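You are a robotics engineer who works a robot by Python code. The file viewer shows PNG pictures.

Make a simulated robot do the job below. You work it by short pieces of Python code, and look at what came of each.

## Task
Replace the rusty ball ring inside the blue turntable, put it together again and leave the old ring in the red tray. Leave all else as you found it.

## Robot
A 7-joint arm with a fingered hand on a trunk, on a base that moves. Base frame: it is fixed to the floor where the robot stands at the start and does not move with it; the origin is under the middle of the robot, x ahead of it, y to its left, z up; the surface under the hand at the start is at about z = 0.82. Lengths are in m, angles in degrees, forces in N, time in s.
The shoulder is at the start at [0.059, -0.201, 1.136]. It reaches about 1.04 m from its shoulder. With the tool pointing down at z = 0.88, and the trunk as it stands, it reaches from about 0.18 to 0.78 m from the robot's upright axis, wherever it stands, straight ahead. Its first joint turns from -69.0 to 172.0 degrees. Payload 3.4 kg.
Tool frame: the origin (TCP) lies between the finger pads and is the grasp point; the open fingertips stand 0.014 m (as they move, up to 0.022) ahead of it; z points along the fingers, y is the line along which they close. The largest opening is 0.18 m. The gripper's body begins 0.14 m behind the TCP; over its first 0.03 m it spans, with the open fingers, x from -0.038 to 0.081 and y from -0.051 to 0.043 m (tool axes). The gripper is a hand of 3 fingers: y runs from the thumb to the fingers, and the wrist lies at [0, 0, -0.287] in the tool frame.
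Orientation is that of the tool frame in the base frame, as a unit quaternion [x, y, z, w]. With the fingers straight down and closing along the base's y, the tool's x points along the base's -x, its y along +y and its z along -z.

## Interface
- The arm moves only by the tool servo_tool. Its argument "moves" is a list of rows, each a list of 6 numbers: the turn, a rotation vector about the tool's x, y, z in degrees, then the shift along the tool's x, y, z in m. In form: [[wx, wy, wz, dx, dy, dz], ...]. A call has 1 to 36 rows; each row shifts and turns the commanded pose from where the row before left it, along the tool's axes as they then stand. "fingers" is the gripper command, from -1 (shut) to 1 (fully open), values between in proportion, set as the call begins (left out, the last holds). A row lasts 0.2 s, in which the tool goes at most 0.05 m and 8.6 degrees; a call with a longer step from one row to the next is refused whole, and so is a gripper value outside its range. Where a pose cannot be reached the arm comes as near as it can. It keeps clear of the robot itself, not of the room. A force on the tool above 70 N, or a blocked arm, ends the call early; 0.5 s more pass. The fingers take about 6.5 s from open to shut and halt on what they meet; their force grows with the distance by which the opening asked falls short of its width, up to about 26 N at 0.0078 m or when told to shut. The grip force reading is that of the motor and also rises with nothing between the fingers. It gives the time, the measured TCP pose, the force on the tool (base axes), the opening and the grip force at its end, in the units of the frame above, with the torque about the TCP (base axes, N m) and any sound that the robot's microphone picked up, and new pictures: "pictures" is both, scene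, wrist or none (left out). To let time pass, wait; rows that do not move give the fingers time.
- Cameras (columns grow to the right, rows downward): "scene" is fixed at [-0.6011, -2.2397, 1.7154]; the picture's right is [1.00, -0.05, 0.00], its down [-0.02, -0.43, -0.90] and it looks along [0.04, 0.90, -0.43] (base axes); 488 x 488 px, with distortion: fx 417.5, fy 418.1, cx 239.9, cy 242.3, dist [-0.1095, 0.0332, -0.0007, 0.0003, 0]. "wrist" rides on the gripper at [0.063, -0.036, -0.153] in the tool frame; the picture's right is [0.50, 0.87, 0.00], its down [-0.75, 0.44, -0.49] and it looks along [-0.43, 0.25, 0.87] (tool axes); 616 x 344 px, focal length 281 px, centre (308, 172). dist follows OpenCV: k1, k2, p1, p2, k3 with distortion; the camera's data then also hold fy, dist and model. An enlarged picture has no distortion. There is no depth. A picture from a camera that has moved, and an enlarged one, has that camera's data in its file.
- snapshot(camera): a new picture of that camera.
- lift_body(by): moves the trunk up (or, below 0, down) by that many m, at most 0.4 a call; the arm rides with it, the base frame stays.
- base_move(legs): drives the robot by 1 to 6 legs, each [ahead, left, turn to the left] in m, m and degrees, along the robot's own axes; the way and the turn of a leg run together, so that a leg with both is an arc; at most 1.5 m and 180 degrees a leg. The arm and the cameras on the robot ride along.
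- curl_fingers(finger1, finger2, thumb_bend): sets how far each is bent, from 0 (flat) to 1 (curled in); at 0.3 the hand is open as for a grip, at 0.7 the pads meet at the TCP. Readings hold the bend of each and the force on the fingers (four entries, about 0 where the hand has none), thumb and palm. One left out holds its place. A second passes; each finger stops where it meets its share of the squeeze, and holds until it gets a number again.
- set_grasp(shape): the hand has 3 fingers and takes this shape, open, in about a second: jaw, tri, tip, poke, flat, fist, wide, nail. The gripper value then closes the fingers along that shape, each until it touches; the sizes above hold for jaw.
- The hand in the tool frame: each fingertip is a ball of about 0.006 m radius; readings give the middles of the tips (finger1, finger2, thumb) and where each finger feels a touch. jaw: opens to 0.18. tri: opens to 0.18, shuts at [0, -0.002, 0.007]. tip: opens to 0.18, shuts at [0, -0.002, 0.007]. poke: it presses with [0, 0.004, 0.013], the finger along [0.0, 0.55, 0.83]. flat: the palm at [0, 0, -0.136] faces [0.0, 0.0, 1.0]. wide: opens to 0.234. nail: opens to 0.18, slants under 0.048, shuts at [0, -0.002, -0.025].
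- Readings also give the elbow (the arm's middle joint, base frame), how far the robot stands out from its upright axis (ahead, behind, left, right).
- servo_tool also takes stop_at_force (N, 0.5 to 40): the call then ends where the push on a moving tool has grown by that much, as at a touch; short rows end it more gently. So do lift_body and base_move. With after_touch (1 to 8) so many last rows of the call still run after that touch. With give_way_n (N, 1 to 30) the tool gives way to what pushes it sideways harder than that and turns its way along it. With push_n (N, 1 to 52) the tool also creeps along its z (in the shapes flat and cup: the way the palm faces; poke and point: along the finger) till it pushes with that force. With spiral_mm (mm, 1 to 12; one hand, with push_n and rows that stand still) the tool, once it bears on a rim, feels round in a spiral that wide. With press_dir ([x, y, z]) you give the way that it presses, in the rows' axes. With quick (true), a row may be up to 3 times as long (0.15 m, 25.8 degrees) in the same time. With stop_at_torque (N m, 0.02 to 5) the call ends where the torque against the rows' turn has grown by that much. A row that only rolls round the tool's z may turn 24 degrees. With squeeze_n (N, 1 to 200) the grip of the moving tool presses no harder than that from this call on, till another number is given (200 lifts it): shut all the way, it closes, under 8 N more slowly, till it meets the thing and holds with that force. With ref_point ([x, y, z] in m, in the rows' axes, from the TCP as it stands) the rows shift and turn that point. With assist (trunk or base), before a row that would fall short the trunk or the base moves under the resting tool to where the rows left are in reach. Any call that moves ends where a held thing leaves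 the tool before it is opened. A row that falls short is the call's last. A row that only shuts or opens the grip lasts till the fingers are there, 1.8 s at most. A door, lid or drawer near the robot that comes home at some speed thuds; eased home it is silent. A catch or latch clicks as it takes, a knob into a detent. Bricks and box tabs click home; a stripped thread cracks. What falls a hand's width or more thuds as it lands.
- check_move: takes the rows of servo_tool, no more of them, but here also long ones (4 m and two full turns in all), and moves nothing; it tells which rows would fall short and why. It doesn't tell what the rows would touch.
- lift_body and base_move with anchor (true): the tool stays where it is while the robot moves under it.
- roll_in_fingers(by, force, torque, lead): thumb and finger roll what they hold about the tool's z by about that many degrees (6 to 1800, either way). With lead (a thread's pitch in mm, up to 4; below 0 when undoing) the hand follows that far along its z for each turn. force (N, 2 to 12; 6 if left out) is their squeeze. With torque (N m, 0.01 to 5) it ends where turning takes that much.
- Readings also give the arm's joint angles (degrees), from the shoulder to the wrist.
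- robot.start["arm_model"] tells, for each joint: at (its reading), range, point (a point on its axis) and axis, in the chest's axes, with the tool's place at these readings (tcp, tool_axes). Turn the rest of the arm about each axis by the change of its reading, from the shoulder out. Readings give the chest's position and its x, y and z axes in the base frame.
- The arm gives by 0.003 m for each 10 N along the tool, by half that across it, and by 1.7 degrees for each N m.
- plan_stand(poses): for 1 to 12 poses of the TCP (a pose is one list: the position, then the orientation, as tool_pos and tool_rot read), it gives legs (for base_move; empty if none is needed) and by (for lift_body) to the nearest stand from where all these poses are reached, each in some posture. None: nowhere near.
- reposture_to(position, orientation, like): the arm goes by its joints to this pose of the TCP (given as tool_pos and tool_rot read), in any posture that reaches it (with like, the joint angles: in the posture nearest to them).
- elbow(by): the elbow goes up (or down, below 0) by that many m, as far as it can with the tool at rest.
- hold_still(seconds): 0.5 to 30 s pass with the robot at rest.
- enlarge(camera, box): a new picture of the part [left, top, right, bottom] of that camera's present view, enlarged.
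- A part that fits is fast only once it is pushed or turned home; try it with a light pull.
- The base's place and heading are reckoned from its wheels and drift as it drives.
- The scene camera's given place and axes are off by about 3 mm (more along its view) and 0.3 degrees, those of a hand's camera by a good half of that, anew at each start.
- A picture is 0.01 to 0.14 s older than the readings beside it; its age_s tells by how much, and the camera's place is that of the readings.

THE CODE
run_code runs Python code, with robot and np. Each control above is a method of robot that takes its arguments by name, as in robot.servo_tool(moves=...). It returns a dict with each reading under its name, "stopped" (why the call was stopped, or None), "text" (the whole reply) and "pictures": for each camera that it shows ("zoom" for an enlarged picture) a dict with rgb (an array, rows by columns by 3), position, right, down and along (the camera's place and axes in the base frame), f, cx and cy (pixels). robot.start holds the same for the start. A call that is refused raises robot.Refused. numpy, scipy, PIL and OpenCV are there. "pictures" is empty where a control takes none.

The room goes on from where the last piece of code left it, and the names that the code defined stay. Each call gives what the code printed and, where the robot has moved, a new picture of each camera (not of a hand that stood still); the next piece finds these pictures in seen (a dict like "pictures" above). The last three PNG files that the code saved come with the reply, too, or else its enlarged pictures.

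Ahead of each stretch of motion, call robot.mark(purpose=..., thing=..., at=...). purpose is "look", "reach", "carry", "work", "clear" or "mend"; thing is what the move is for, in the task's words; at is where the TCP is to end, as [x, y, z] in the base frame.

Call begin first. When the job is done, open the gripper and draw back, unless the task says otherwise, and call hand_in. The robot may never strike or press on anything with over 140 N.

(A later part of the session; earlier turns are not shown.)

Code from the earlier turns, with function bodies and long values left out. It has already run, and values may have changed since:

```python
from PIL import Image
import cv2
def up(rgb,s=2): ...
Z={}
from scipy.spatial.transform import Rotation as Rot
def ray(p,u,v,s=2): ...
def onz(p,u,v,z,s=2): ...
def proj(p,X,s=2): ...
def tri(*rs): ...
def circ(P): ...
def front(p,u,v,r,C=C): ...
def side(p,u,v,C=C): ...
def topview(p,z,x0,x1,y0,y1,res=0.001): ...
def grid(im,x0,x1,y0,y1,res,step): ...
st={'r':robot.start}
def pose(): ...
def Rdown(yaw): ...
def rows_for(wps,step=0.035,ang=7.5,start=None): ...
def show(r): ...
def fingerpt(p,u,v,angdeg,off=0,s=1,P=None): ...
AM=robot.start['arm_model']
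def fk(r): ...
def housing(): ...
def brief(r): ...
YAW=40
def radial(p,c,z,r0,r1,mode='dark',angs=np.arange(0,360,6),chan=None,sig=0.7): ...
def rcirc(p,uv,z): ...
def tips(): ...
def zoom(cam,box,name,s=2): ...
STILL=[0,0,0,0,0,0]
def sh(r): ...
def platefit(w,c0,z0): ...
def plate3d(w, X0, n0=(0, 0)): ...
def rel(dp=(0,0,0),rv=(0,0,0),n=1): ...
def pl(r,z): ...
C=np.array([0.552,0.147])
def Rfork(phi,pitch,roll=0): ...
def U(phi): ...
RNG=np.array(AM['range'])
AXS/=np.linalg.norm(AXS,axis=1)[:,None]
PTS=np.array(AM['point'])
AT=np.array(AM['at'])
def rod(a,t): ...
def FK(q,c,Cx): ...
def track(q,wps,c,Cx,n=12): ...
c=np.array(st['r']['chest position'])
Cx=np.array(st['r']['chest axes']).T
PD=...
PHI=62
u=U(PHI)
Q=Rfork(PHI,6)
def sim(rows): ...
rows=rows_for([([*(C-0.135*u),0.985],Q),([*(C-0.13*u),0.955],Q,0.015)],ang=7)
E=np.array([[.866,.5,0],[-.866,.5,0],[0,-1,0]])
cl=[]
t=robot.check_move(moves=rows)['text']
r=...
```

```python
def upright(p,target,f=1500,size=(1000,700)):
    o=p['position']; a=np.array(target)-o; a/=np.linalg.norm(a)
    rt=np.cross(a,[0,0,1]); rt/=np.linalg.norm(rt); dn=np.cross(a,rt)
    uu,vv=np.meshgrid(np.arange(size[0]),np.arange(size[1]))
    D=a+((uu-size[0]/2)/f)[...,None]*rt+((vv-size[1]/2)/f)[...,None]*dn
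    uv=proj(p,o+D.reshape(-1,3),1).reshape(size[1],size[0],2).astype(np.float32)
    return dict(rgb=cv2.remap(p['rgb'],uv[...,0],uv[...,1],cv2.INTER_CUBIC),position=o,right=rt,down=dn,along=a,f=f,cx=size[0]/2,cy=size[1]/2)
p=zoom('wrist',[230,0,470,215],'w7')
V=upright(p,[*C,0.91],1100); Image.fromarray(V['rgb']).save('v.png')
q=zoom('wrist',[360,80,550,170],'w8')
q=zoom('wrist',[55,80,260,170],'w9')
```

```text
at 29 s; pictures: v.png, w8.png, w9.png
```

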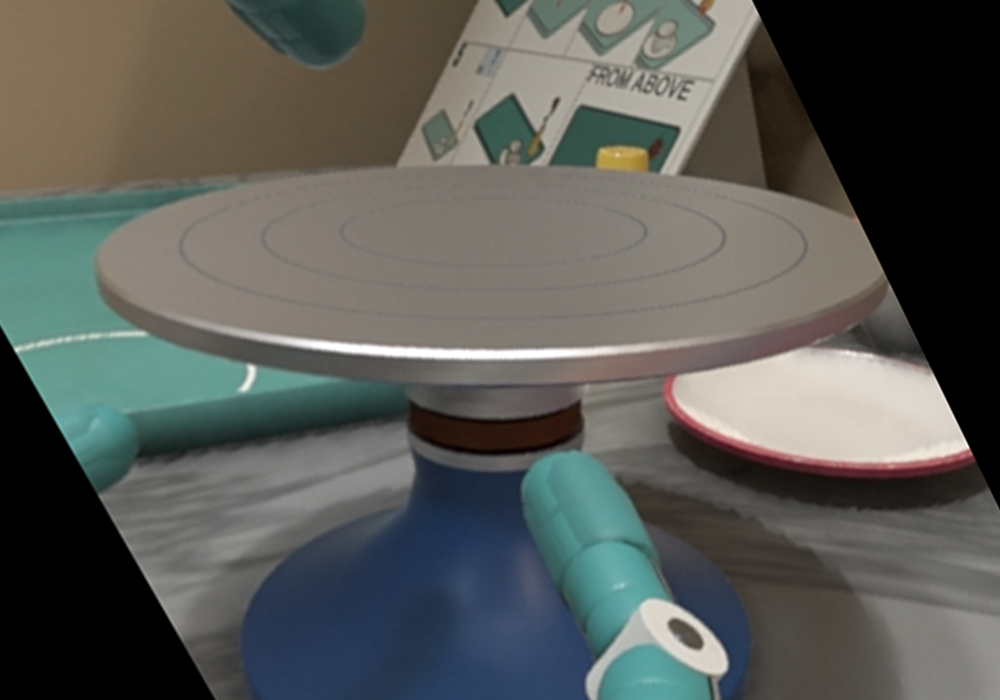

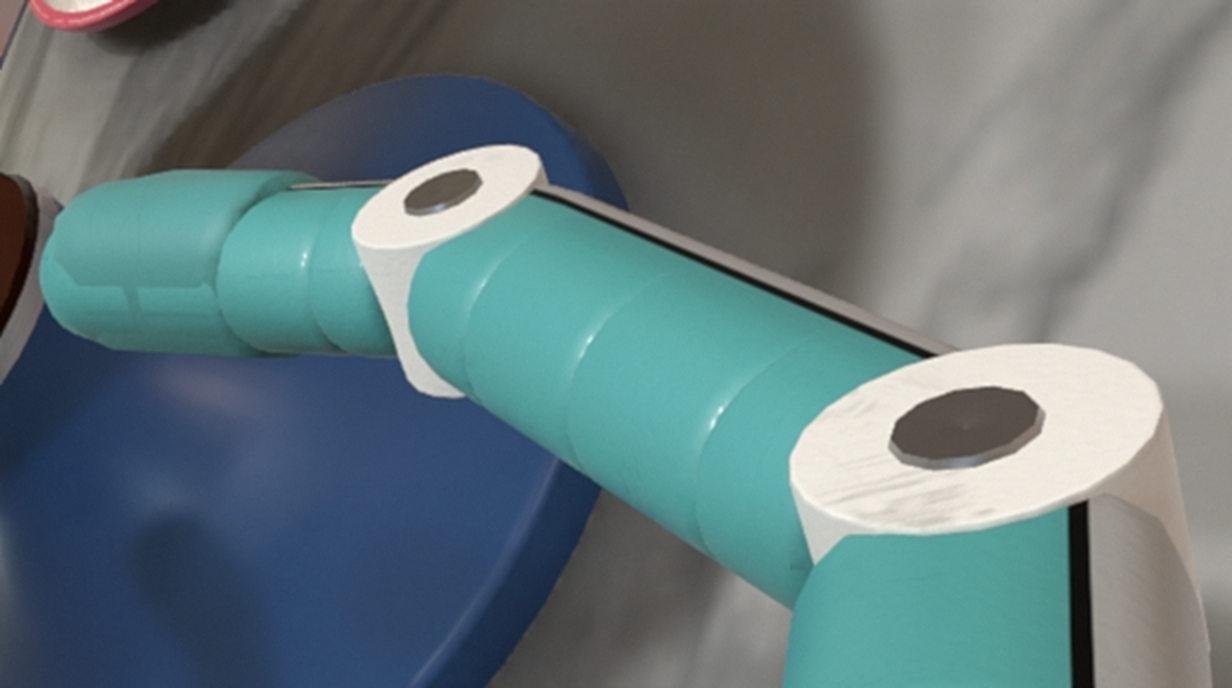

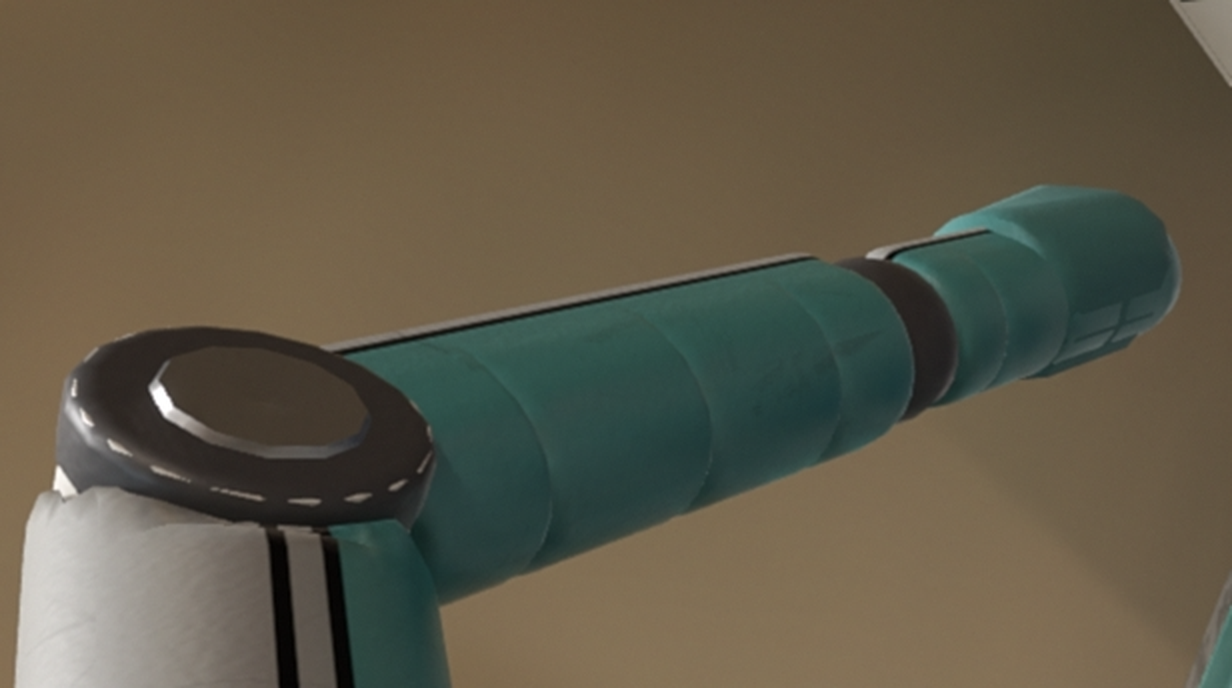

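```python
w=seen['wrist']
for off in (0.007,0.009):
    print(off,'knuckle',fingerpt(Z['w8'],975,437,30,off,2),'edge',fingerpt(Z['w8'],790,465,30,off,2),'2nd',fingerpt(Z['w8'],447,197,30,off-0.001,2),'edge',fingerpt(Z['w8'],353,230,30,off-0.001,2))
print('prox axis',[fingerpt(w,*a,30,0,1) for a in [(511,170),(513,250),(515,340)]],'mid axis',[fingerpt(Z['w8'],*a,30,0,2) for a in [(530,310),(820,450),(300,268),(120,263)]])
print('prox line',[fingerpt(w,*a,30,0.0075,1) for a in [(526,160),(529,340)]])
print('plate top',front(V,493,350,0.1,C),'bot',front(V,493,386,0.1,C),'sides',side(V,96,265,C),side(V,887,280,C),'ring',side(V,410,415,C),side(V,583,412,C))
print([front(V,496,v,0.024,C)[2].round(4) for v in (420,450,456,471)])
print(tips())
```

```text
0.007 knuckle (np.float64(0.0715), np.float64(-0.0767)) edge (np.float64(0.0653), np.float64(-0.0729)) 2nd (np.float64(0.0664), np.float64(-0.0254)) edge (np.float64(0.0603), np.float64(-0.0231))
0.009 knuckle (np.float64(0.0702), np.float64(-0.0794)) edge (np.float64(0.0643), np.float64(-0.0756)) 2nd (np.float64(0.0654), np.float64(-0.0298)) edge (np.float64(0.0595), np.float64(-0.0275))
prox axis [(np.float64(0.0678), np.float64(-0.081)), (np.float64(0.0534), np.float64(-0.1057)), (np.float64(0.0432), np.float64(-0.1231))] mid axis [(np.float64(0.0666), np.float64(-0.0347)), (np.float64(0.0705), np.float64(-0.063)), (np.float64(0.0577), np.float64(-0.0116)), (np.float64(0.0466), np.float64(0.0073))]
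prox line [(np.float64(0.0686), np.float64(-0.0881)), (np.float64(0.0442), np.float64(-0.1271))]
plate top [0.48436037 0.07334621 0.97451108] bot [0.48412524 0.07356283 0.97119184] sides [0.1085 0.9754] [0.0147 0.9679] ring [0.0754 0.9542] [0.0543 0.9525]
[np.float64(0.9525), np.float64(0.9486), np.float64(0.9479), np.float64(0.946)]
[[0.52727573 0.01562953 0.93223526]
 [0.45626499 0.0522614  0.93310829]
 [0.49562399 0.04036326 1.00176791]]
at 29 s; pictures: none, as the robot has not moved
```

```python
print('plate top',front(V,2*493,2*350,0.1,C),'bot',front(V,2*493,2*386,0.1,C),'sides',side(V,2*96,2*265,C),side(V,2*887,2*280,C),'ring',side(V,2*410,2*415,C),side(V,2*583,2*412,C))
print([front(V,2*496,2*v,0.024,C)[2].round(4) for v in (420,450,456,471)])
Q=Rfork(PHI,0.5); FOPEN=0.108/0.234*2-1
rows=rows_for([([*(C-0.122*u),0.953],Q,0.003),([*(C+0.009*u),0.953],Q,0.02)])
t=robot.check_move(moves=rows)['text'];print(t)
r=sh(robot.servo_tool(moves=rows,fingers=FOPEN,stop_at_force=4))
def att():
    p,R=pose(); M=R.as_matrix()
    return dict(phi=round(np.degrees(np.arctan2(M[1,2],M[0,2])),2),pitch=round(-np.degrees(np.arcsin(M[2,2])),2),roll=round(-np.degrees(np.arcsin(M[2,0])),2),q=st['r']['joint angles'])
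print(att(),tips())
```

```text
plate top [0.52455119 0.05084095 0.94482318] bot [0.5245367  0.05084509 0.93786482] sides [0.1019 0.9438] [-0.0984  0.9395] ring [0.0254 0.8916] [-0.0233  0.8923]
[np.float64(0.8992), np.float64(0.8907), np.float64(0.889), np.float64(0.8846)]
every row is in reach
fingertips at the last pose, as now bent (base frame): [[0.596, 0.143, 0.93], [0.525, 0.181, 0.93], [0.561, 0.162, 0.999]]
time: 36.0; tool_pos: [0.5585, 0.1541, 0.9526]; tool_rot: [0.691, -0.17, 0.168, -0.682]; wrist_force: [0.4, 0.1, 0.2]; wrist_torque: [0.0, 0.01, -0.01]; gripper_width: 0.1076; grip_force: 0.0; bend: [0.46, 0.46, 0.46]; finger forces: [0.1, 0.0, 0.0, 0.0, 0.1, 0.1]; fingertips: [[0.0525, 0.0295, 0.0063], [-0.0525, 0.0297, 0.0066], [0.0005, -0.0606, 0.0071]]; stopped: None | housing [ 0.525 -0.15   0.992]
{'phi': np.float64(62.34), 'pitch': np.float64(0.75), 'roll': np.float64(-0.02), 'q': [51.7, 37.7, -78.9, 97.6, -139.5, -9.3, 16.1]} [[0.60775391 0.13496344 0.92303592]
 [0.5148913  0.18396967 0.92280094]
 [0.5625894  0.16086402 1.01310244]]
at 36 s; pictures: scene, wrist
```

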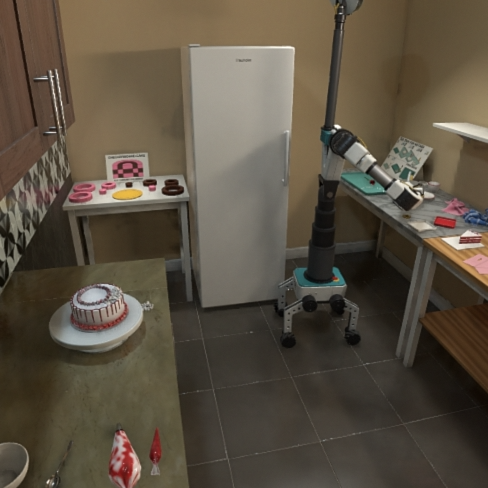

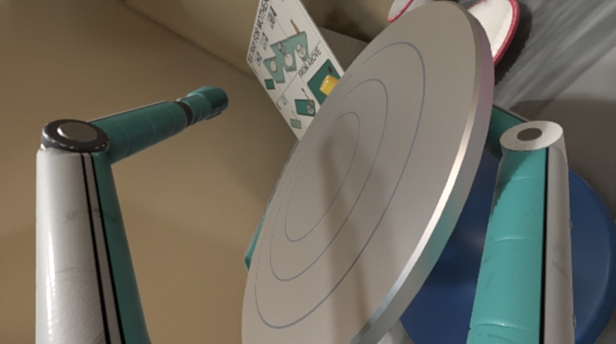

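```python
def pl2(w,X0):
    p,R=pose(); d=plate3d(w,X0); d=plate3d(w,d['c'],np.radians(d['tilt'])); d['tool']=R.inv().apply(d['c']-p).round(4); print(d); return d
D0=pl2(seen['wrist'],[*C,0.945])
r=sh(robot.servo_tool(moves=rel([-0.001,0.0005,0.014],n=5)+[STILL]*2,stop_at_force=9)); print(att())
d=pl2(r['pictures']['wrist'],[*C,0.947])
```

```text
{'c': array([0.5497, 0.147 , 0.9436]), 'tilt': array([ 0.12, -0.13]), 'err': 8e-05, 'tool': array([-0.0045,  0.0091, -0.0103])}
time: 38.0; tool_pos: [0.5564, 0.1561, 0.9648]; tool_rot: [0.69, -0.171, 0.168, -0.683]; wrist_force: [-1.1, 0.0, -5.1]; mean force: [0.13, 0.01, -4.34]; wrist_torque: [0.07, -0.09, -0.03]; gripper_width: 0.1099; grip_force: 0.1; bend: [0.45, 0.46, 0.46]; finger forces: [2.5, 2.8, 0.0, 0.0, 0.0, 0.0]; fingertips: [[0.0533, 0.0323, 0.0083], [-0.052, 0.0317, 0.0076], [0.0005, -0.0606, 0.0071]]; touch: [[0.0525, 0.0271, 0.0082], [-0.052, 0.0265, 0.0075], None]; stopped: None | housing [ 0.522 -0.149  1.004]
{'phi': np.float64(62.26), 'pitch': np.float64(0.61), 'roll': np.float64(0.1), 'q': [51.6, 38.1, -77.7, 99.3, -138.8, -7.7, 15.5]}
Traceback (most recent call last):
  File "code27", line 6, in <module>
    d=pl2(r['pictures']['wrist'],[*C,0.947])
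          ~~~~~~~~~~~~~^^^^^^^^^
KeyError: 'wrist'
at 38 s; pictures: scene, wrist
```

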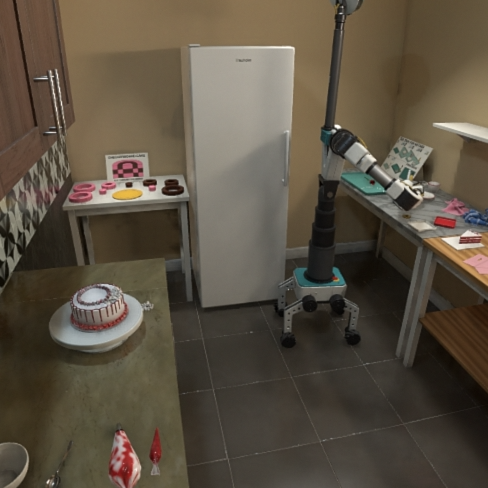

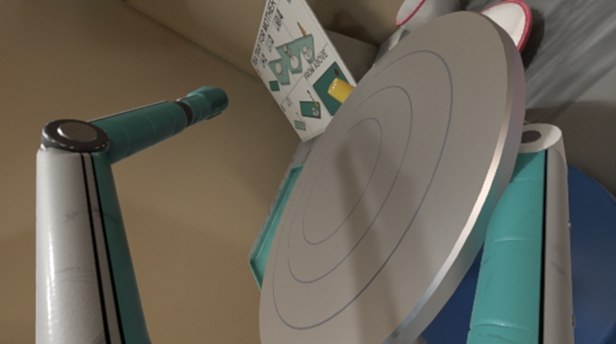

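```python
d=pl2(seen['wrist'],[*C,0.945])
p=zoom('wrist',[440,100,580,260],'w10')
```

```text
{'c': array([0.5503, 0.1475, 0.9451]), 'tilt': array([1.04, 1.13]), 'err': 7e-05, 'tool': array([-0.0014,  0.0198, -0.0102])}
at 38 s; pictures: w10.png
```

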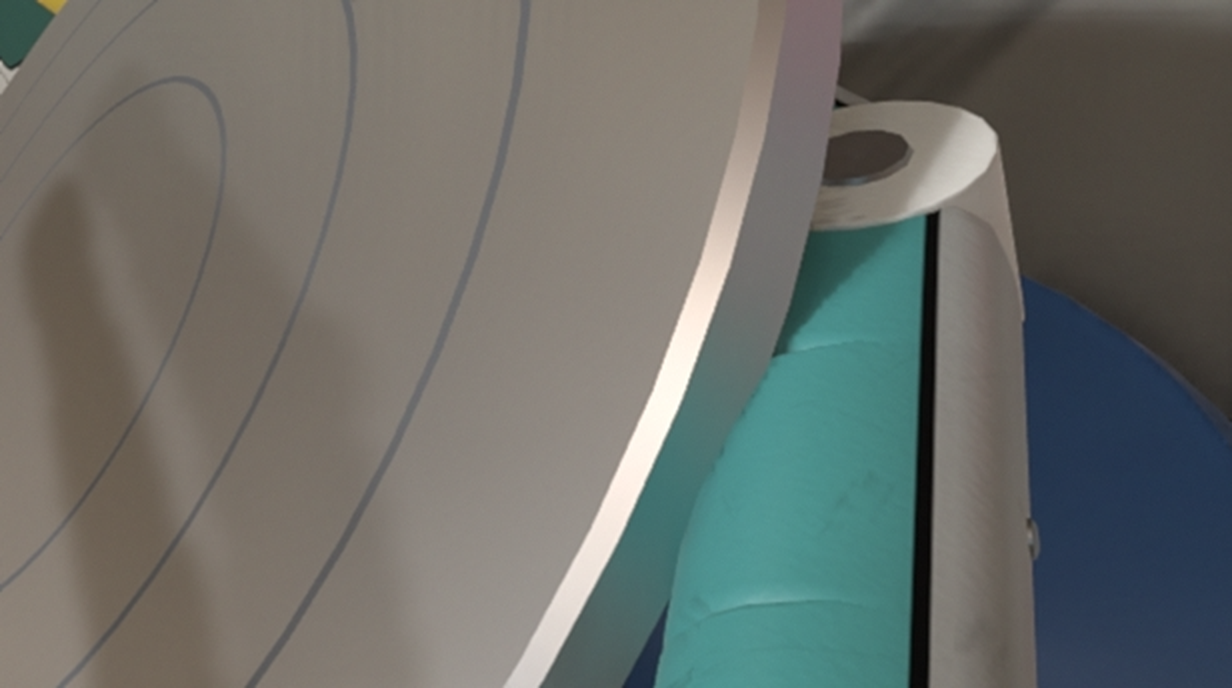

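```python
robot.mark(purpose='carry',thing='plate of the blue turntable',at=[*(PD+0.01*u),0.872])
right=np.array([u[1],-u[0],0])
r=sh(robot.servo_tool(moves=rel([0,0,0.009],right*2.2,n=4)+[STILL]*2,stop_at_force=8,pictures='wrist')); print(att())
d=pl2(r['pictures']['wrist'],[*C,0.952])
```

```text
time: 39.4; tool_pos: [0.5566, 0.1556, 0.972]; tool_rot: [-0.678, 0.167, -0.173, 0.695]; wrist_force: [0.5, -2.0, -8.2]; mean force: [-0.22, -1.27, -7.62]; wrist_torque: [-0.02, -0.07, 0.01]; gripper_width: 0.1084; grip_force: 0.0; bend: [0.46, 0.46, 0.46]; finger forces: [3.8, 4.4, 0.1, 0.0, 0.0, 0.1]; fingertips: [[0.0528, 0.0311, 0.0069], [-0.0519, 0.0311, 0.0071], [0.0005, -0.0606, 0.0071]]; touch: [[0.053, 0.0263, 0.0075], [-0.0516, 0.0258, 0.0066], None]; stopped: None | housing [ 0.521 -0.15   0.999]
{'phi': np.float64(62.18), 'pitch': np.float64(-1.45), 'roll': np.float64(-0.14), 'q': [50.5, 38.0, -76.8, 99.1, -138.9, -9.7, 14.9]}
{'c': array([0.5499, 0.1464, 0.9513]), 'tilt': array([-0.42, -0.61]), 'err': 9e-05, 'tool': array([-0.0017,  0.0204, -0.0118])}
at 39 s; pictures: scene, wrist
```

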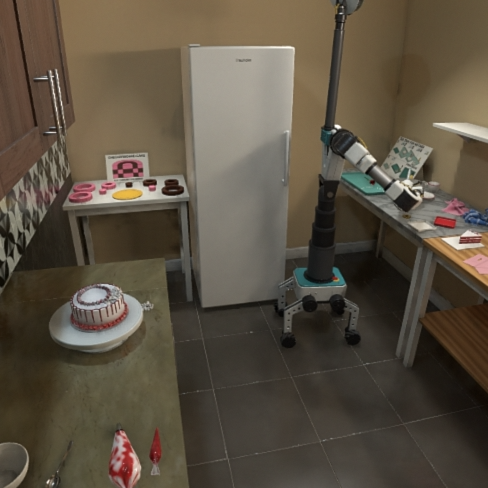

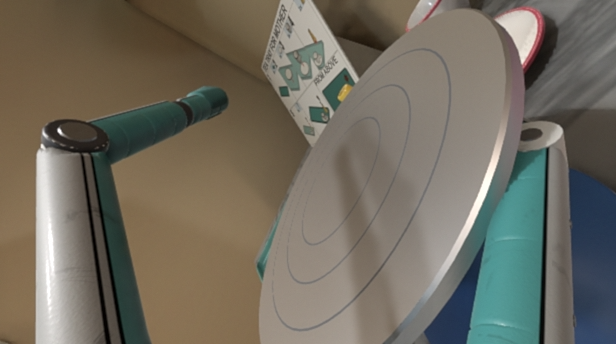

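```python
r=sh(robot.servo_tool(moves=rel([-0.0003,-0.0007,0.005],-right*0.5,n=2)+rel([0,0,0.038],n=8)+[STILL]*2,stop_at_force=5,pictures='wrist')); print(att())
d=pl2(r['pictures']['wrist'],pose()[0]+pose()[1].apply(d['tool']))
p=zoom('scene',[378,160,436,218],'s18')
```

```text
time: 42.0; tool_pos: [0.5571, 0.1569, 1.0176]; tool_rot: [-0.68, 0.168, -0.172, 0.693]; wrist_force: [0.8, -0.1, -7.0]; mean force: [-0.09, 0.16, -6.95]; wrist_torque: [0.08, -0.04, 0.0]; gripper_width: 0.1081; grip_force: 0.1; bend: [0.46, 0.46, 0.46]; finger forces: [3.7, 3.8, 0.1, 0.0, 0.0, 0.0]; fingertips: [[0.0523, 0.0298, 0.0069], [-0.0533, 0.0304, 0.0073], [0.0005, -0.0606, 0.0071]]; touch: [[0.0525, 0.0248, 0.0068], [-0.0532, 0.0257, 0.0071], None]; stopped: None | housing [ 0.522 -0.149  1.045]
{'phi': np.float64(62.18), 'pitch': np.float64(-1.1), 'roll': np.float64(-0.06), 'q': [53.0, 39.4, -74.5, 103.8, -135.6, -4.4, 14.4]}
{'c': array([0.5499, 0.1478, 0.9972]), 'tilt': array([-0.38, -0.67]), 'err': 7e-05, 'tool': array([-0.0021,  0.0202, -0.0118])}
at 42 s; pictures: scene, wrist, s18.png
```

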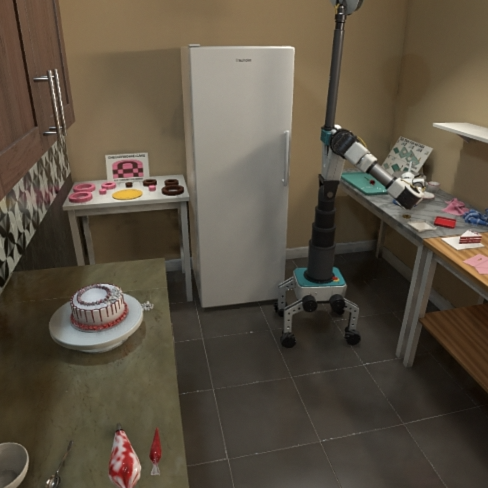

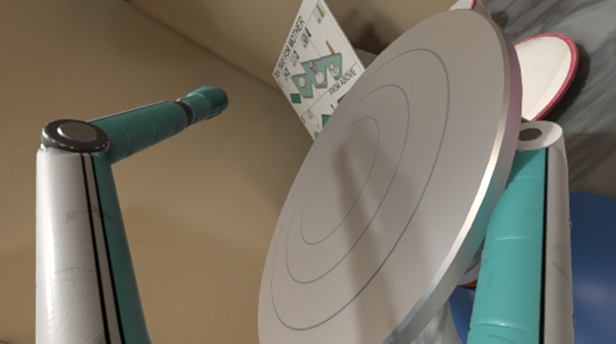

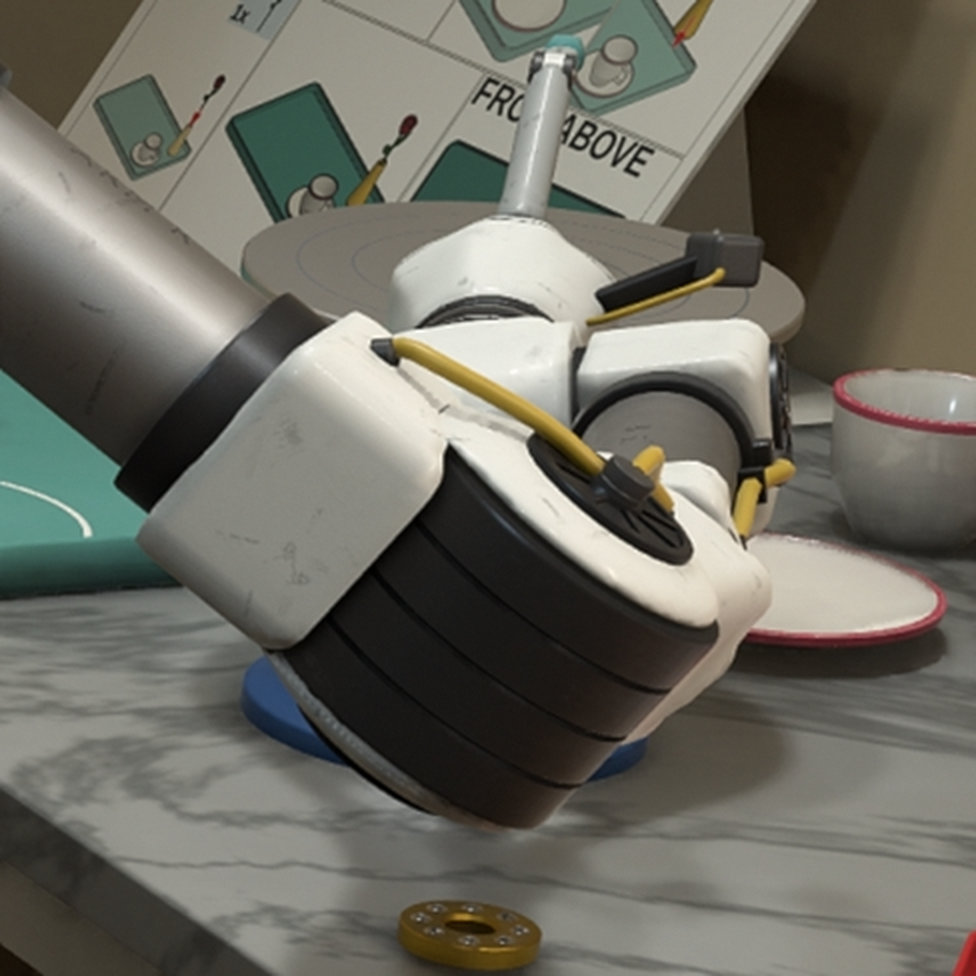

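```python
HOLD0=dict(pose=pose(),d=d)
r=sh(robot.servo_tool(moves=rel(-right*0.03-np.r_[u,0]*0.004,n=6),stop_at_force=2.5,pictures='wrist')); print(att())
d=pl2(r['pictures']['wrist'],pose()[0]+pose()[1].apply(d['tool']))
p=zoom('scene',[378,160,436,218],'s19')
p=zoom('wrist',[400,200,616,344],'w11')
```

```text
time: 43.7; tool_pos: [0.5285, 0.1647, 1.0183]; tool_rot: [-0.68, 0.168, -0.172, 0.693]; wrist_force: [-0.5, 0.3, -6.6]; wrist_torque: [0.1, -0.07, -0.01]; gripper_width: 0.1081; grip_force: 0.1; bend: [0.46, 0.46, 0.46]; finger forces: [3.5, 3.9, 0.1, 0.0, 0.1, 0.1]; fingertips: [[0.0531, 0.0311, 0.0066], [-0.0522, 0.0301, 0.0074], [0.0005, -0.0606, 0.0071]]; touch: [[0.053, 0.026, 0.0068], [-0.052, 0.0253, 0.0074], None]; stopped: None | housing [ 0.495 -0.14   1.035]
{'phi': np.float64(62.18), 'pitch': np.float64(-1.1), 'roll': np.float64(-0.06), 'q': [46.0, 38.6, -68.7, 107.9, -135.7, -0.2, 9.7]}
{'c': array([0.5212, 0.1568, 0.9976]), 'tilt': array([-0.22, -0.86]), 'err': 8e-05, 'tool': array([-0.0028,  0.0205, -0.0108])}
at 44 s; pictures: scene, wrist, s19.png, w11.png
```

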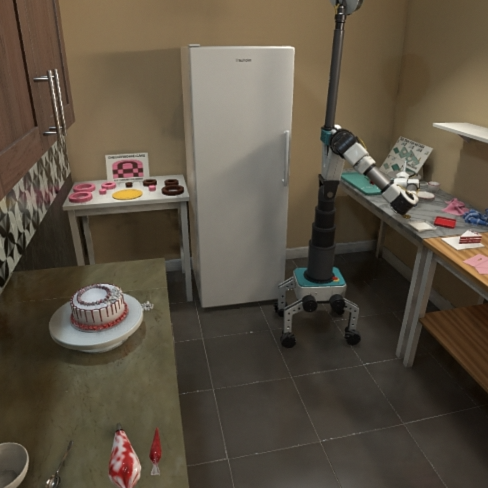

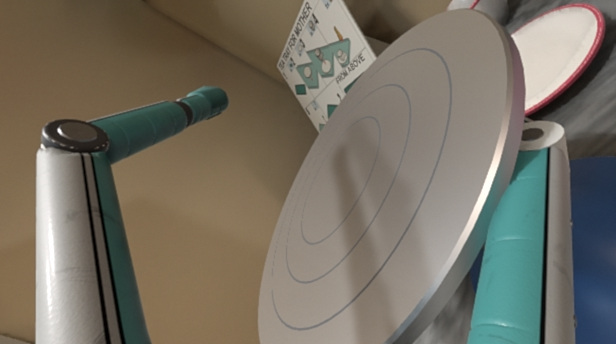

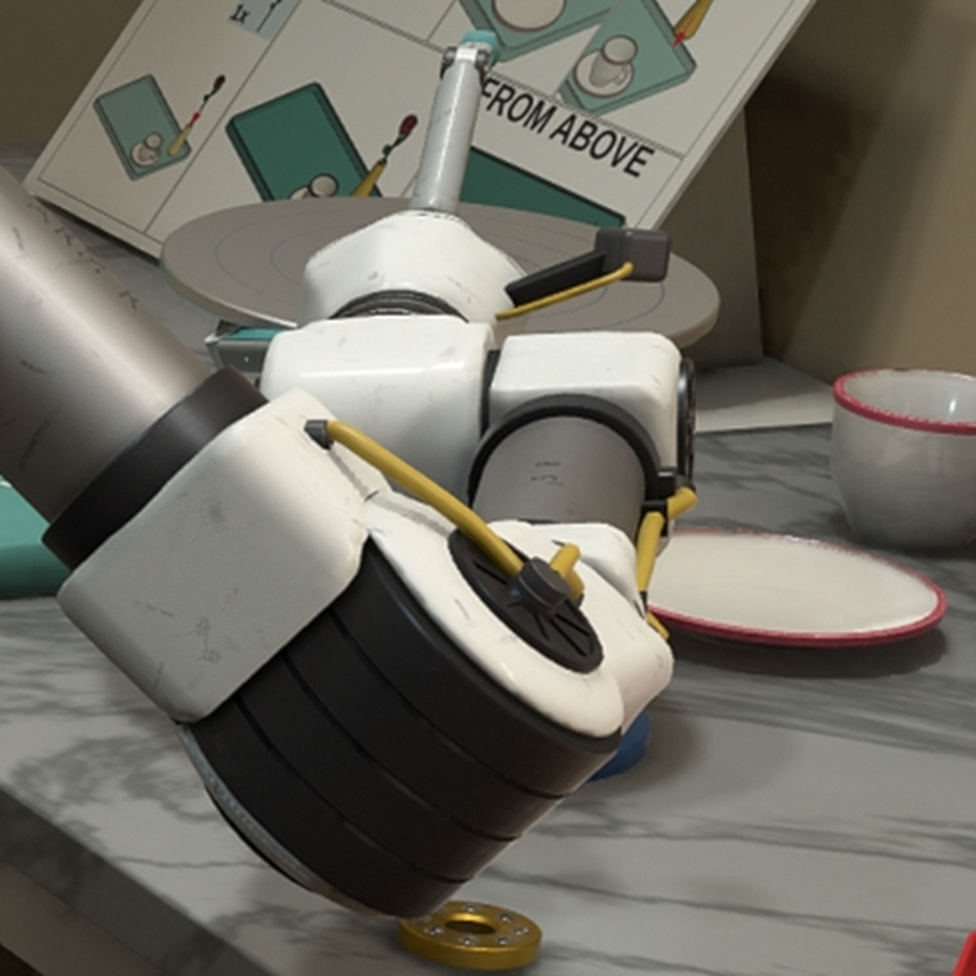

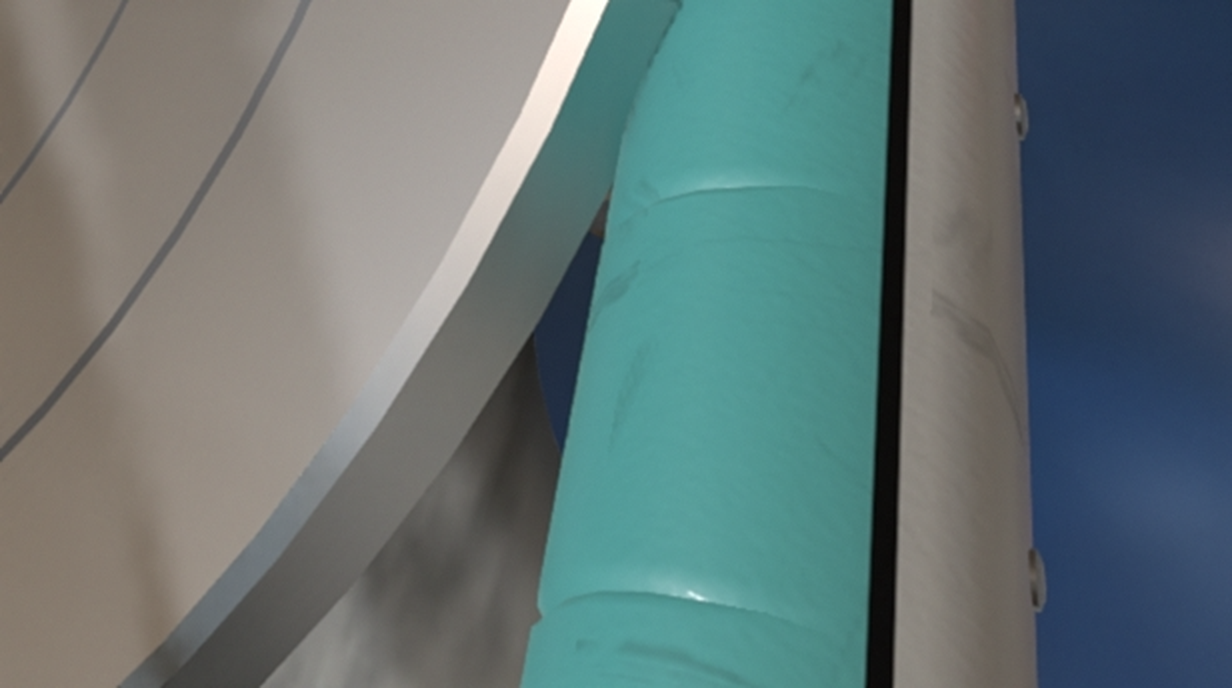

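```python
from scipy.spatial.transform import Slerp
from scipy.ndimage import gaussian_filter1d
def flow(wps,v=0.15,w=35,ease=3,corner=1.0):
    # smooth rows through waypoints (pos, rot or None)
    p,R=pose(); P=[p];RS=[R];T=[0]
    for a in wps:
        q=np.array(a[0],float);Q=a[1] if a[1] is not None else RS[-1]
        vv=a[2] if len(a)>2 else v
        T.append(T[-1]+max(np.linalg.norm(q-P[-1])/vv,np.degrees((RS[-1].inv()*Q).magnitude())/w,1e-3));P.append(q);RS.append(Q)
    n=int(np.ceil(T[-1]/0.2))+ease
    k=np.minimum(1,np.minimum(np.arange(1,n+1),np.arange(n,0,-1))/(ease+1)); ts=np.r_[0,np.cumsum(k)]/k.sum()*T[-1]; ts=np.clip(ts,0,T[-1])
    P=np.array(P); X=np.stack([np.interp(ts,T,P[:,i]) for i in range(3)],1)
    if corner: 
        X=gaussian_filter1d(X,corner,axis=0,mode='nearest'); X[0]=P[0];X[-1]=P[-1]
    RR=Slerp(T,Rot.concatenate(RS))(ts)
    return [[*map(float,np.degrees((RR[i].inv()*RR[i+1]).as_rotvec())),*map(float,RR[i].inv().apply(X[i+1]-X[i]))] for i in range(n)]
def go(wps,chk=True,fl={},**kw):
    rows=flow(wps,**fl)
    if chk:
        t=robot.check_move(moves=rows)['text']
        if not t.startswith('every'): raise Exception(t)
    return sh(robot.servo_tool(moves=rows,**kw))
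off=pose()[0]-d['c']; print(off)
Q=Rfork(PHI,-0.6)
tp=PD+off[:2]
r=go([([*(tp+[0.005,0.005]),1.012],Q),([*tp,0.92],Q)],fl=dict(v=0.08),pictures='wrist'); print(att(),r['elbow'])
d=pl2(r['pictures']['wrist'],pose()[0]+pose()[1].apply(d['tool']))
p=zoom('scene',[356,165,436,245],'s20')
p=zoom('scene',[395,183,417,205],'s21')
```

```text
[0.0073 0.0079 0.0207]
time: 47.8; tool_pos: [0.4205, 0.0746, 0.9191]; tool_rot: [-0.682, 0.171, -0.17, 0.69]; wrist_force: [0.8, 0.0, -7.4]; wrist_torque: [0.07, -0.04, 0.01]; gripper_width: 0.1081; grip_force: 0.1; bend: [0.46, 0.46, 0.46]; finger forces: [3.6, 3.9, 0.0, 0.0, 0.0, 0.1]; fingertips: [[0.053, 0.0305, 0.0065], [-0.052, 0.0304, 0.0077], [0.0005, -0.0606, 0.0071]]; touch: [[0.0537, 0.027, 0.0068], [-0.0519, 0.025, 0.0084], None]; stopped: None | housing [ 0.387 -0.232  0.926]
{'phi': np.float64(62.08), 'pitch': np.float64(-0.61), 'roll': np.float64(0.24), 'q': [29.9, 53.0, -71.6, 113.7, -140.2, -15.7, 4.2]} [0.1593, -0.4903, 1.0355]
{'c': array([0.414 , 0.0658, 0.8995]), 'tilt': array([ 0.45, -0.69]), 'err': 7e-05, 'tool': array([-0.0015,  0.0195, -0.011 ])}
at 48 s; pictures: scene, wrist, s20.png, s21.png
```

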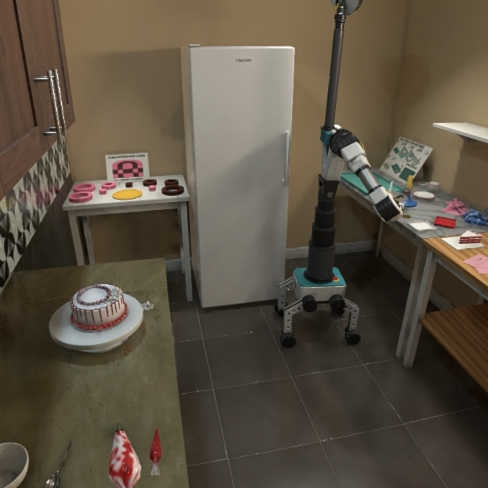

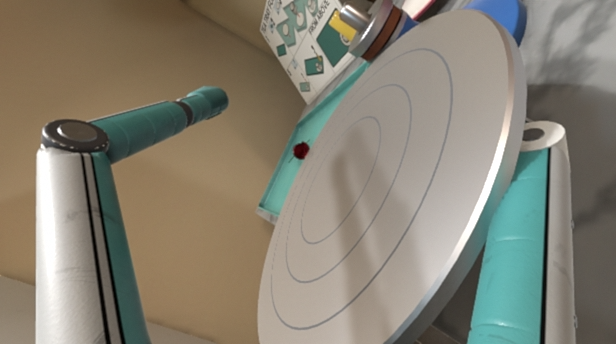

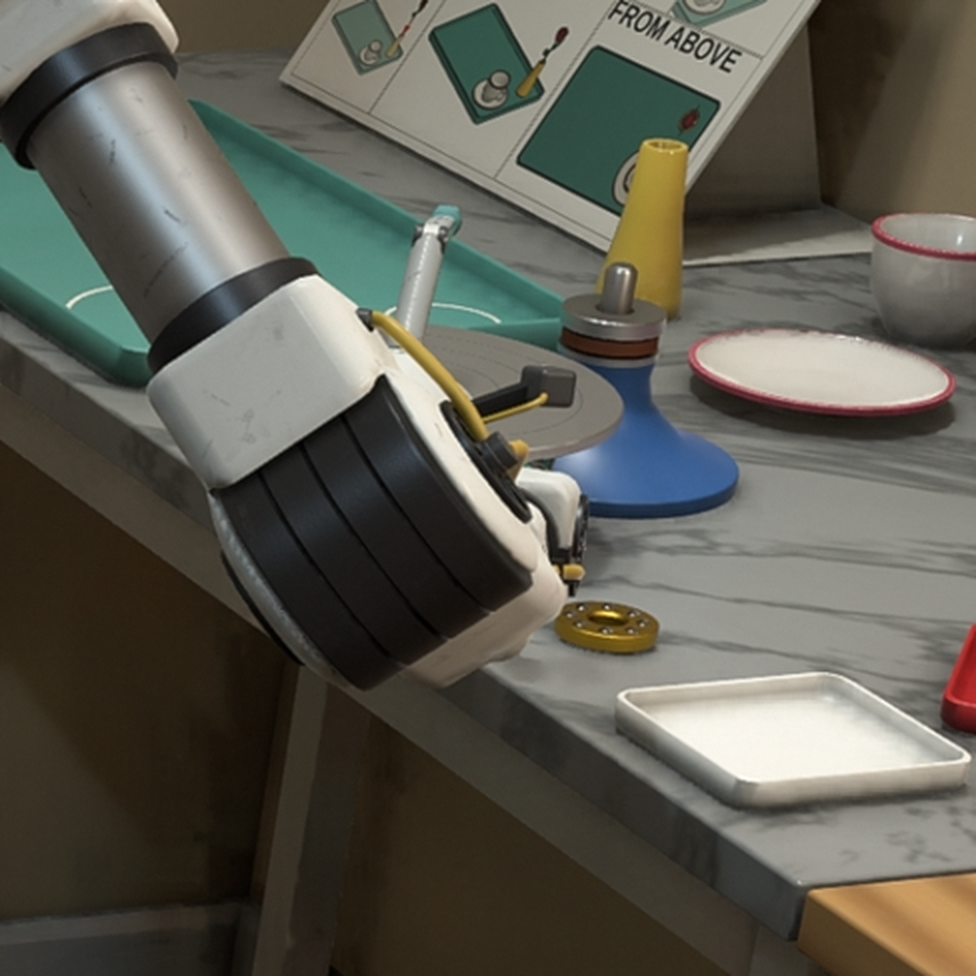

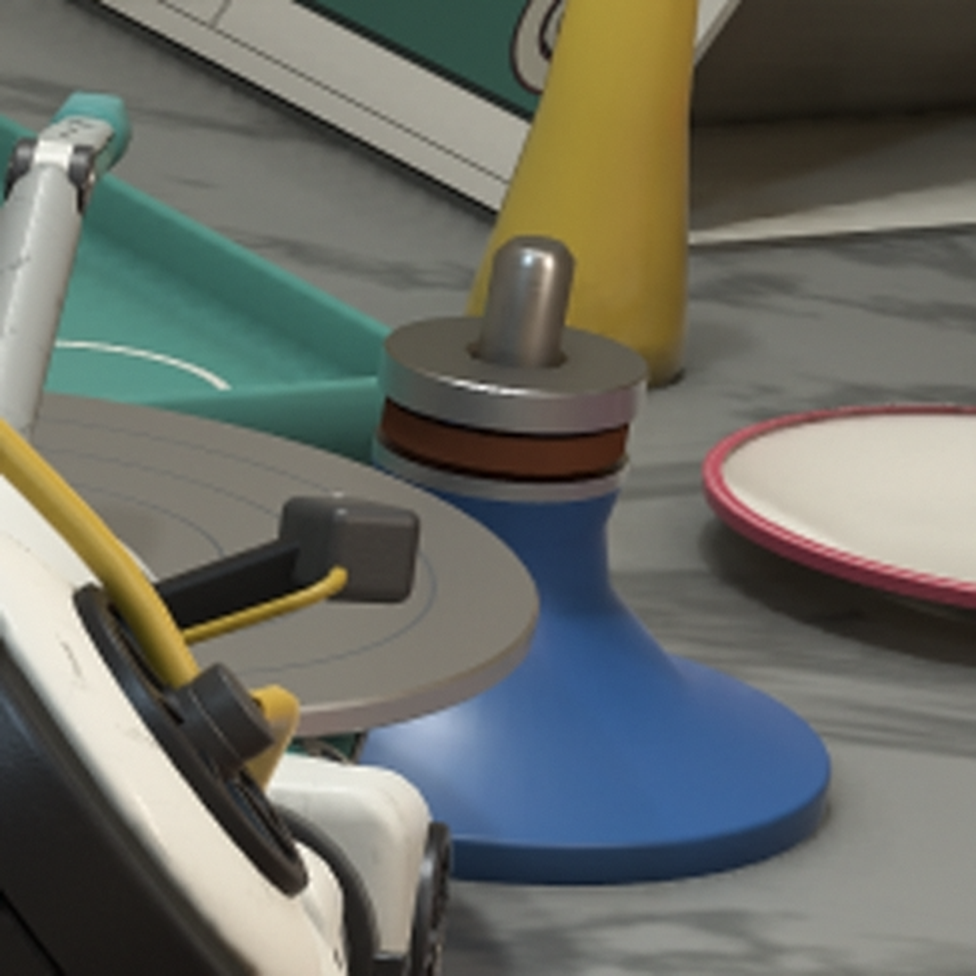

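```python
p=zoom('wrist',[325,0,435,70],'w12')
r=sh(robot.servo_tool(moves=rel([0.001,-0.001,-0.034],n=4)+rel([0,0,-0.013],n=5)+[STILL]*2,stop_at_force=10,pictures='wrist')); print(att(),r['elbow'],tips())
d=pl2(r['pictures']['wrist'],[*PD,0.856])
```

```text
time: 51.2; tool_pos: [0.4229, 0.0737, 0.8723]; tool_rot: [-0.684, 0.171, -0.169, 0.689]; wrist_force: [-0.4, -1.6, -4.0]; mean force: [-0.5, -0.83, -5.12]; wrist_torque: [-0.05, 0.0, 0.05]; gripper_width: 0.1081; grip_force: 0.0; bend: [0.46, 0.46, 0.46]; finger forces: [2.2, 1.8, 0.0, 0.1, 0.1, 0.0]; fingertips: [[0.0519, 0.0288, 0.0088], [-0.0528, 0.0288, 0.0061], [0.0005, -0.0606, 0.0071]]; touch: [[0.0525, 0.0243, 0.0077], [-0.0518, 0.0242, 0.0069], None]; stopped: None | housing [ 0.39  -0.233  0.882]
{'phi': np.float64(62.18), 'pitch': np.float64(-0.35), 'roll': np.float64(0.25), 'q': [30.2, 50.4, -75.4, 106.6, -143.1, -21.0, 5.3]} [0.1649, -0.4788, 1.0272] [[0.47287886 0.05748184 0.84332458]
 [0.37901805 0.1039504  0.84377321]
 [0.42671882 0.079289   0.93293992]]
{'c': array([0.4183, 0.0653, 0.8535]), 'tilt': array([0.04, 0.01]), 'err': 9e-05, 'tool': array([-0.0001,  0.0187, -0.0097])}
at 51 s; pictures: scene, wrist, w12.png
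```

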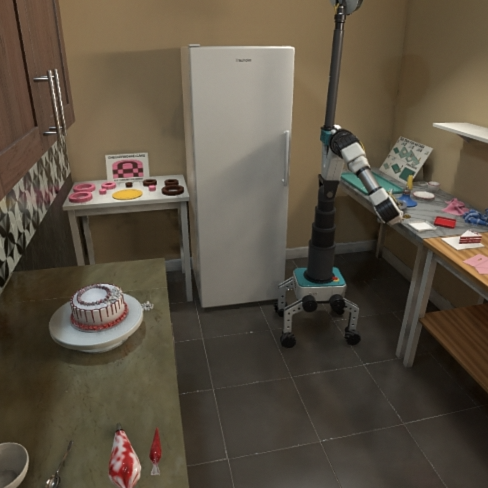

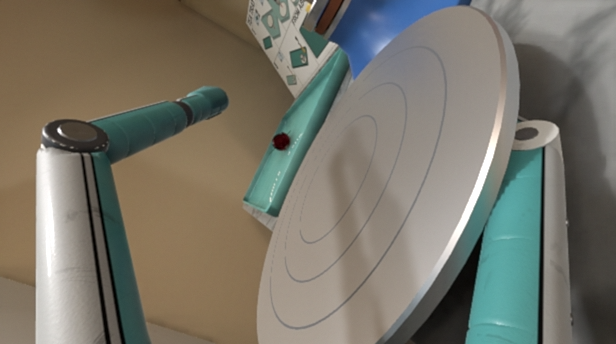

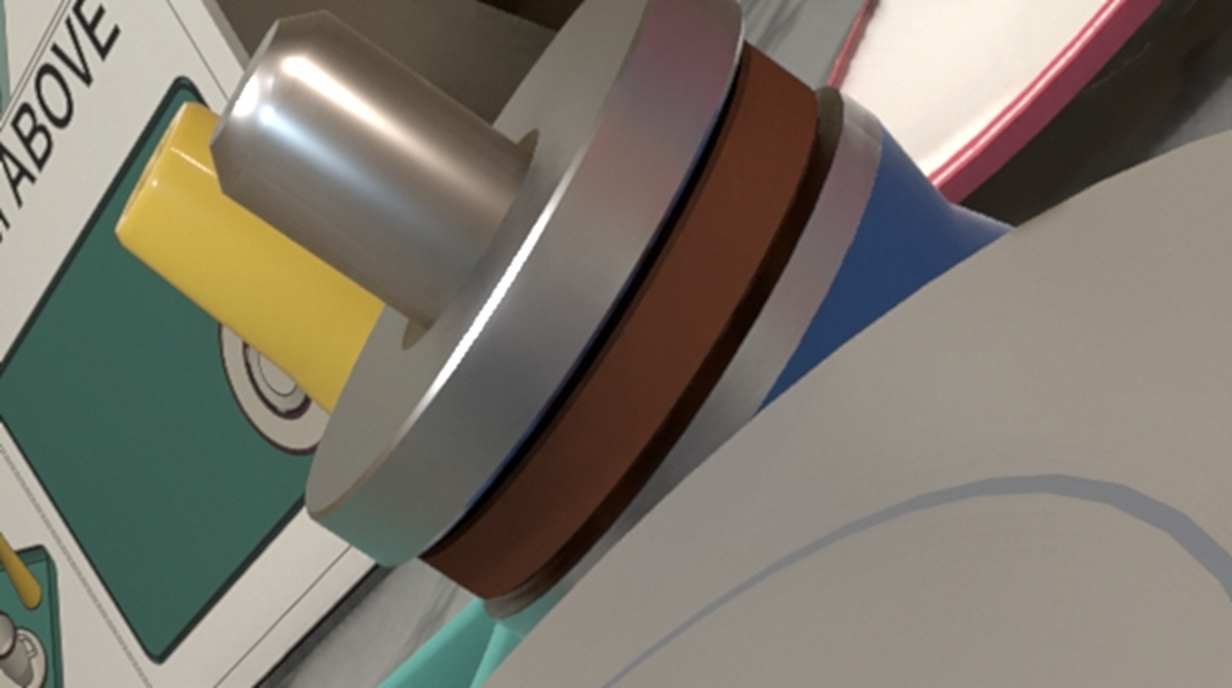

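```python
robot.mark(purpose='clear',thing='plate of the blue turntable',at=[*(PD-0.12*u),0.872])
r=sh(robot.servo_tool(moves=rel([0,0,-0.0035],-right*0.7,n=2)+[STILL]*2,stop_at_force=8,pictures='wrist')); print(att(),r['elbow'],tips())
d=pl2(r['pictures']['wrist'],[*PD,0.854])
```

```text
time: 52.6; tool_pos: [0.4232, 0.0739, 0.8717]; tool_rot: [-0.685, 0.171, -0.17, 0.687]; wrist_force: [-0.2, 0.1, 0.2]; mean force: [0.08, 0.13, -0.82]; wrist_torque: [-0.04, 0.01, -0.01]; gripper_width: 0.1068; grip_force: 0.1; bend: [0.46, 0.46, 0.46]; finger forces: [0.0, 0.1, 0.1, 0.0, 0.1, 0.1]; fingertips: [[0.0524, 0.029, 0.0069], [-0.0528, 0.0288, 0.0061], [0.0005, -0.0606, 0.0071]]; stopped: None | housing [ 0.391 -0.234  0.885]
{'phi': np.float64(62.08), 'pitch': np.float64(-0.14), 'roll': np.float64(0.12), 'q': [30.3, 50.4, -75.4, 106.7, -143.0, -20.5, 5.2]} [0.1644, -0.4749, 1.023] [[0.47271309 0.05555497 0.84260904]
 [0.3793797  0.10409801 0.84302334]
 [0.42700764 0.07975267 0.93231574]]
{'c': array([0.4161, 0.0636, 0.8548]), 'tilt': array([ 0.02, -0.1 ]), 'err': 7e-05, 'tool': array([-0.0014,  0.0169, -0.0125])}
at 53 s; pictures: scene, wrist
```

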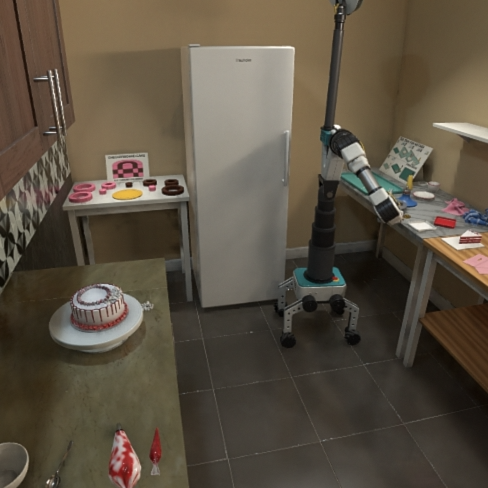

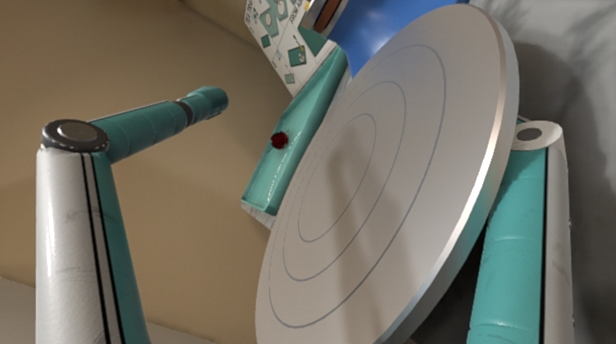

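```python
FORK_DOWN=pose(); PLATE_DOWN=d
u3=np.r_[u,0]
rows=rel(-u3*0.008+[0,0,-0.0025],n=2)+rel(-u3*0.117,n=8)
print(robot.check_move(moves=rows)['text'])
r=sh(robot.servo_tool(moves=rows,stop_at_force=4,pictures='wrist')); print(att(),r['elbow'],tips())
FORK_OUT=pose()
p=zoom('scene',[356,165,436,245],'s22')
p=zoom('wrist',[230,0,470,215],'w13')
V=upright(p,[*PD,0.85],1100); Image.fromarray(V['rgb']).save('v.png')
```

```text
every row is in reach
fingertips at the last pose, as now bent (base frame): [[0.413, -0.055, 0.839], [0.321, -0.006, 0.839], [0.367, -0.03, 0.928]]
time: 58.2; tool_pos: [0.3643, -0.0349, 0.8689]; tool_rot: [-0.686, 0.171, -0.17, 0.687]; wrist_force: [0.0, -0.1, 0.1]; wrist_torque: [0.0, 0.02, 0.0]; gripper_width: 0.1079; grip_force: 0.0; bend: [0.46, 0.46, 0.46]; finger forces: [0.0, 0.1, 0.0, 0.0, 0.0, 0.0]; fingertips: [[0.053, 0.0297, 0.0069], [-0.0527, 0.0294, 0.0066], [0.0005, -0.0606, 0.0071]]; stopped: None | housing [ 0.333 -0.341  0.887]
{'phi': np.float64(62.1), 'pitch': np.float64(-0.06), 'roll': np.float64(0.1), 'q': [27.3, 66.3, -79.3, 111.2, -145.6, -33.6, 7.7]} [0.1133, -0.5429, 1.0941] [[ 0.41433903 -0.05354758  0.8391164 ]
 [ 0.32078132 -0.00436025  0.83959713]
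 [ 0.36812623 -0.02896275  0.92950634]]
at 58 s; pictures: scene, wrist, s22.png, w13.png, v.png
```

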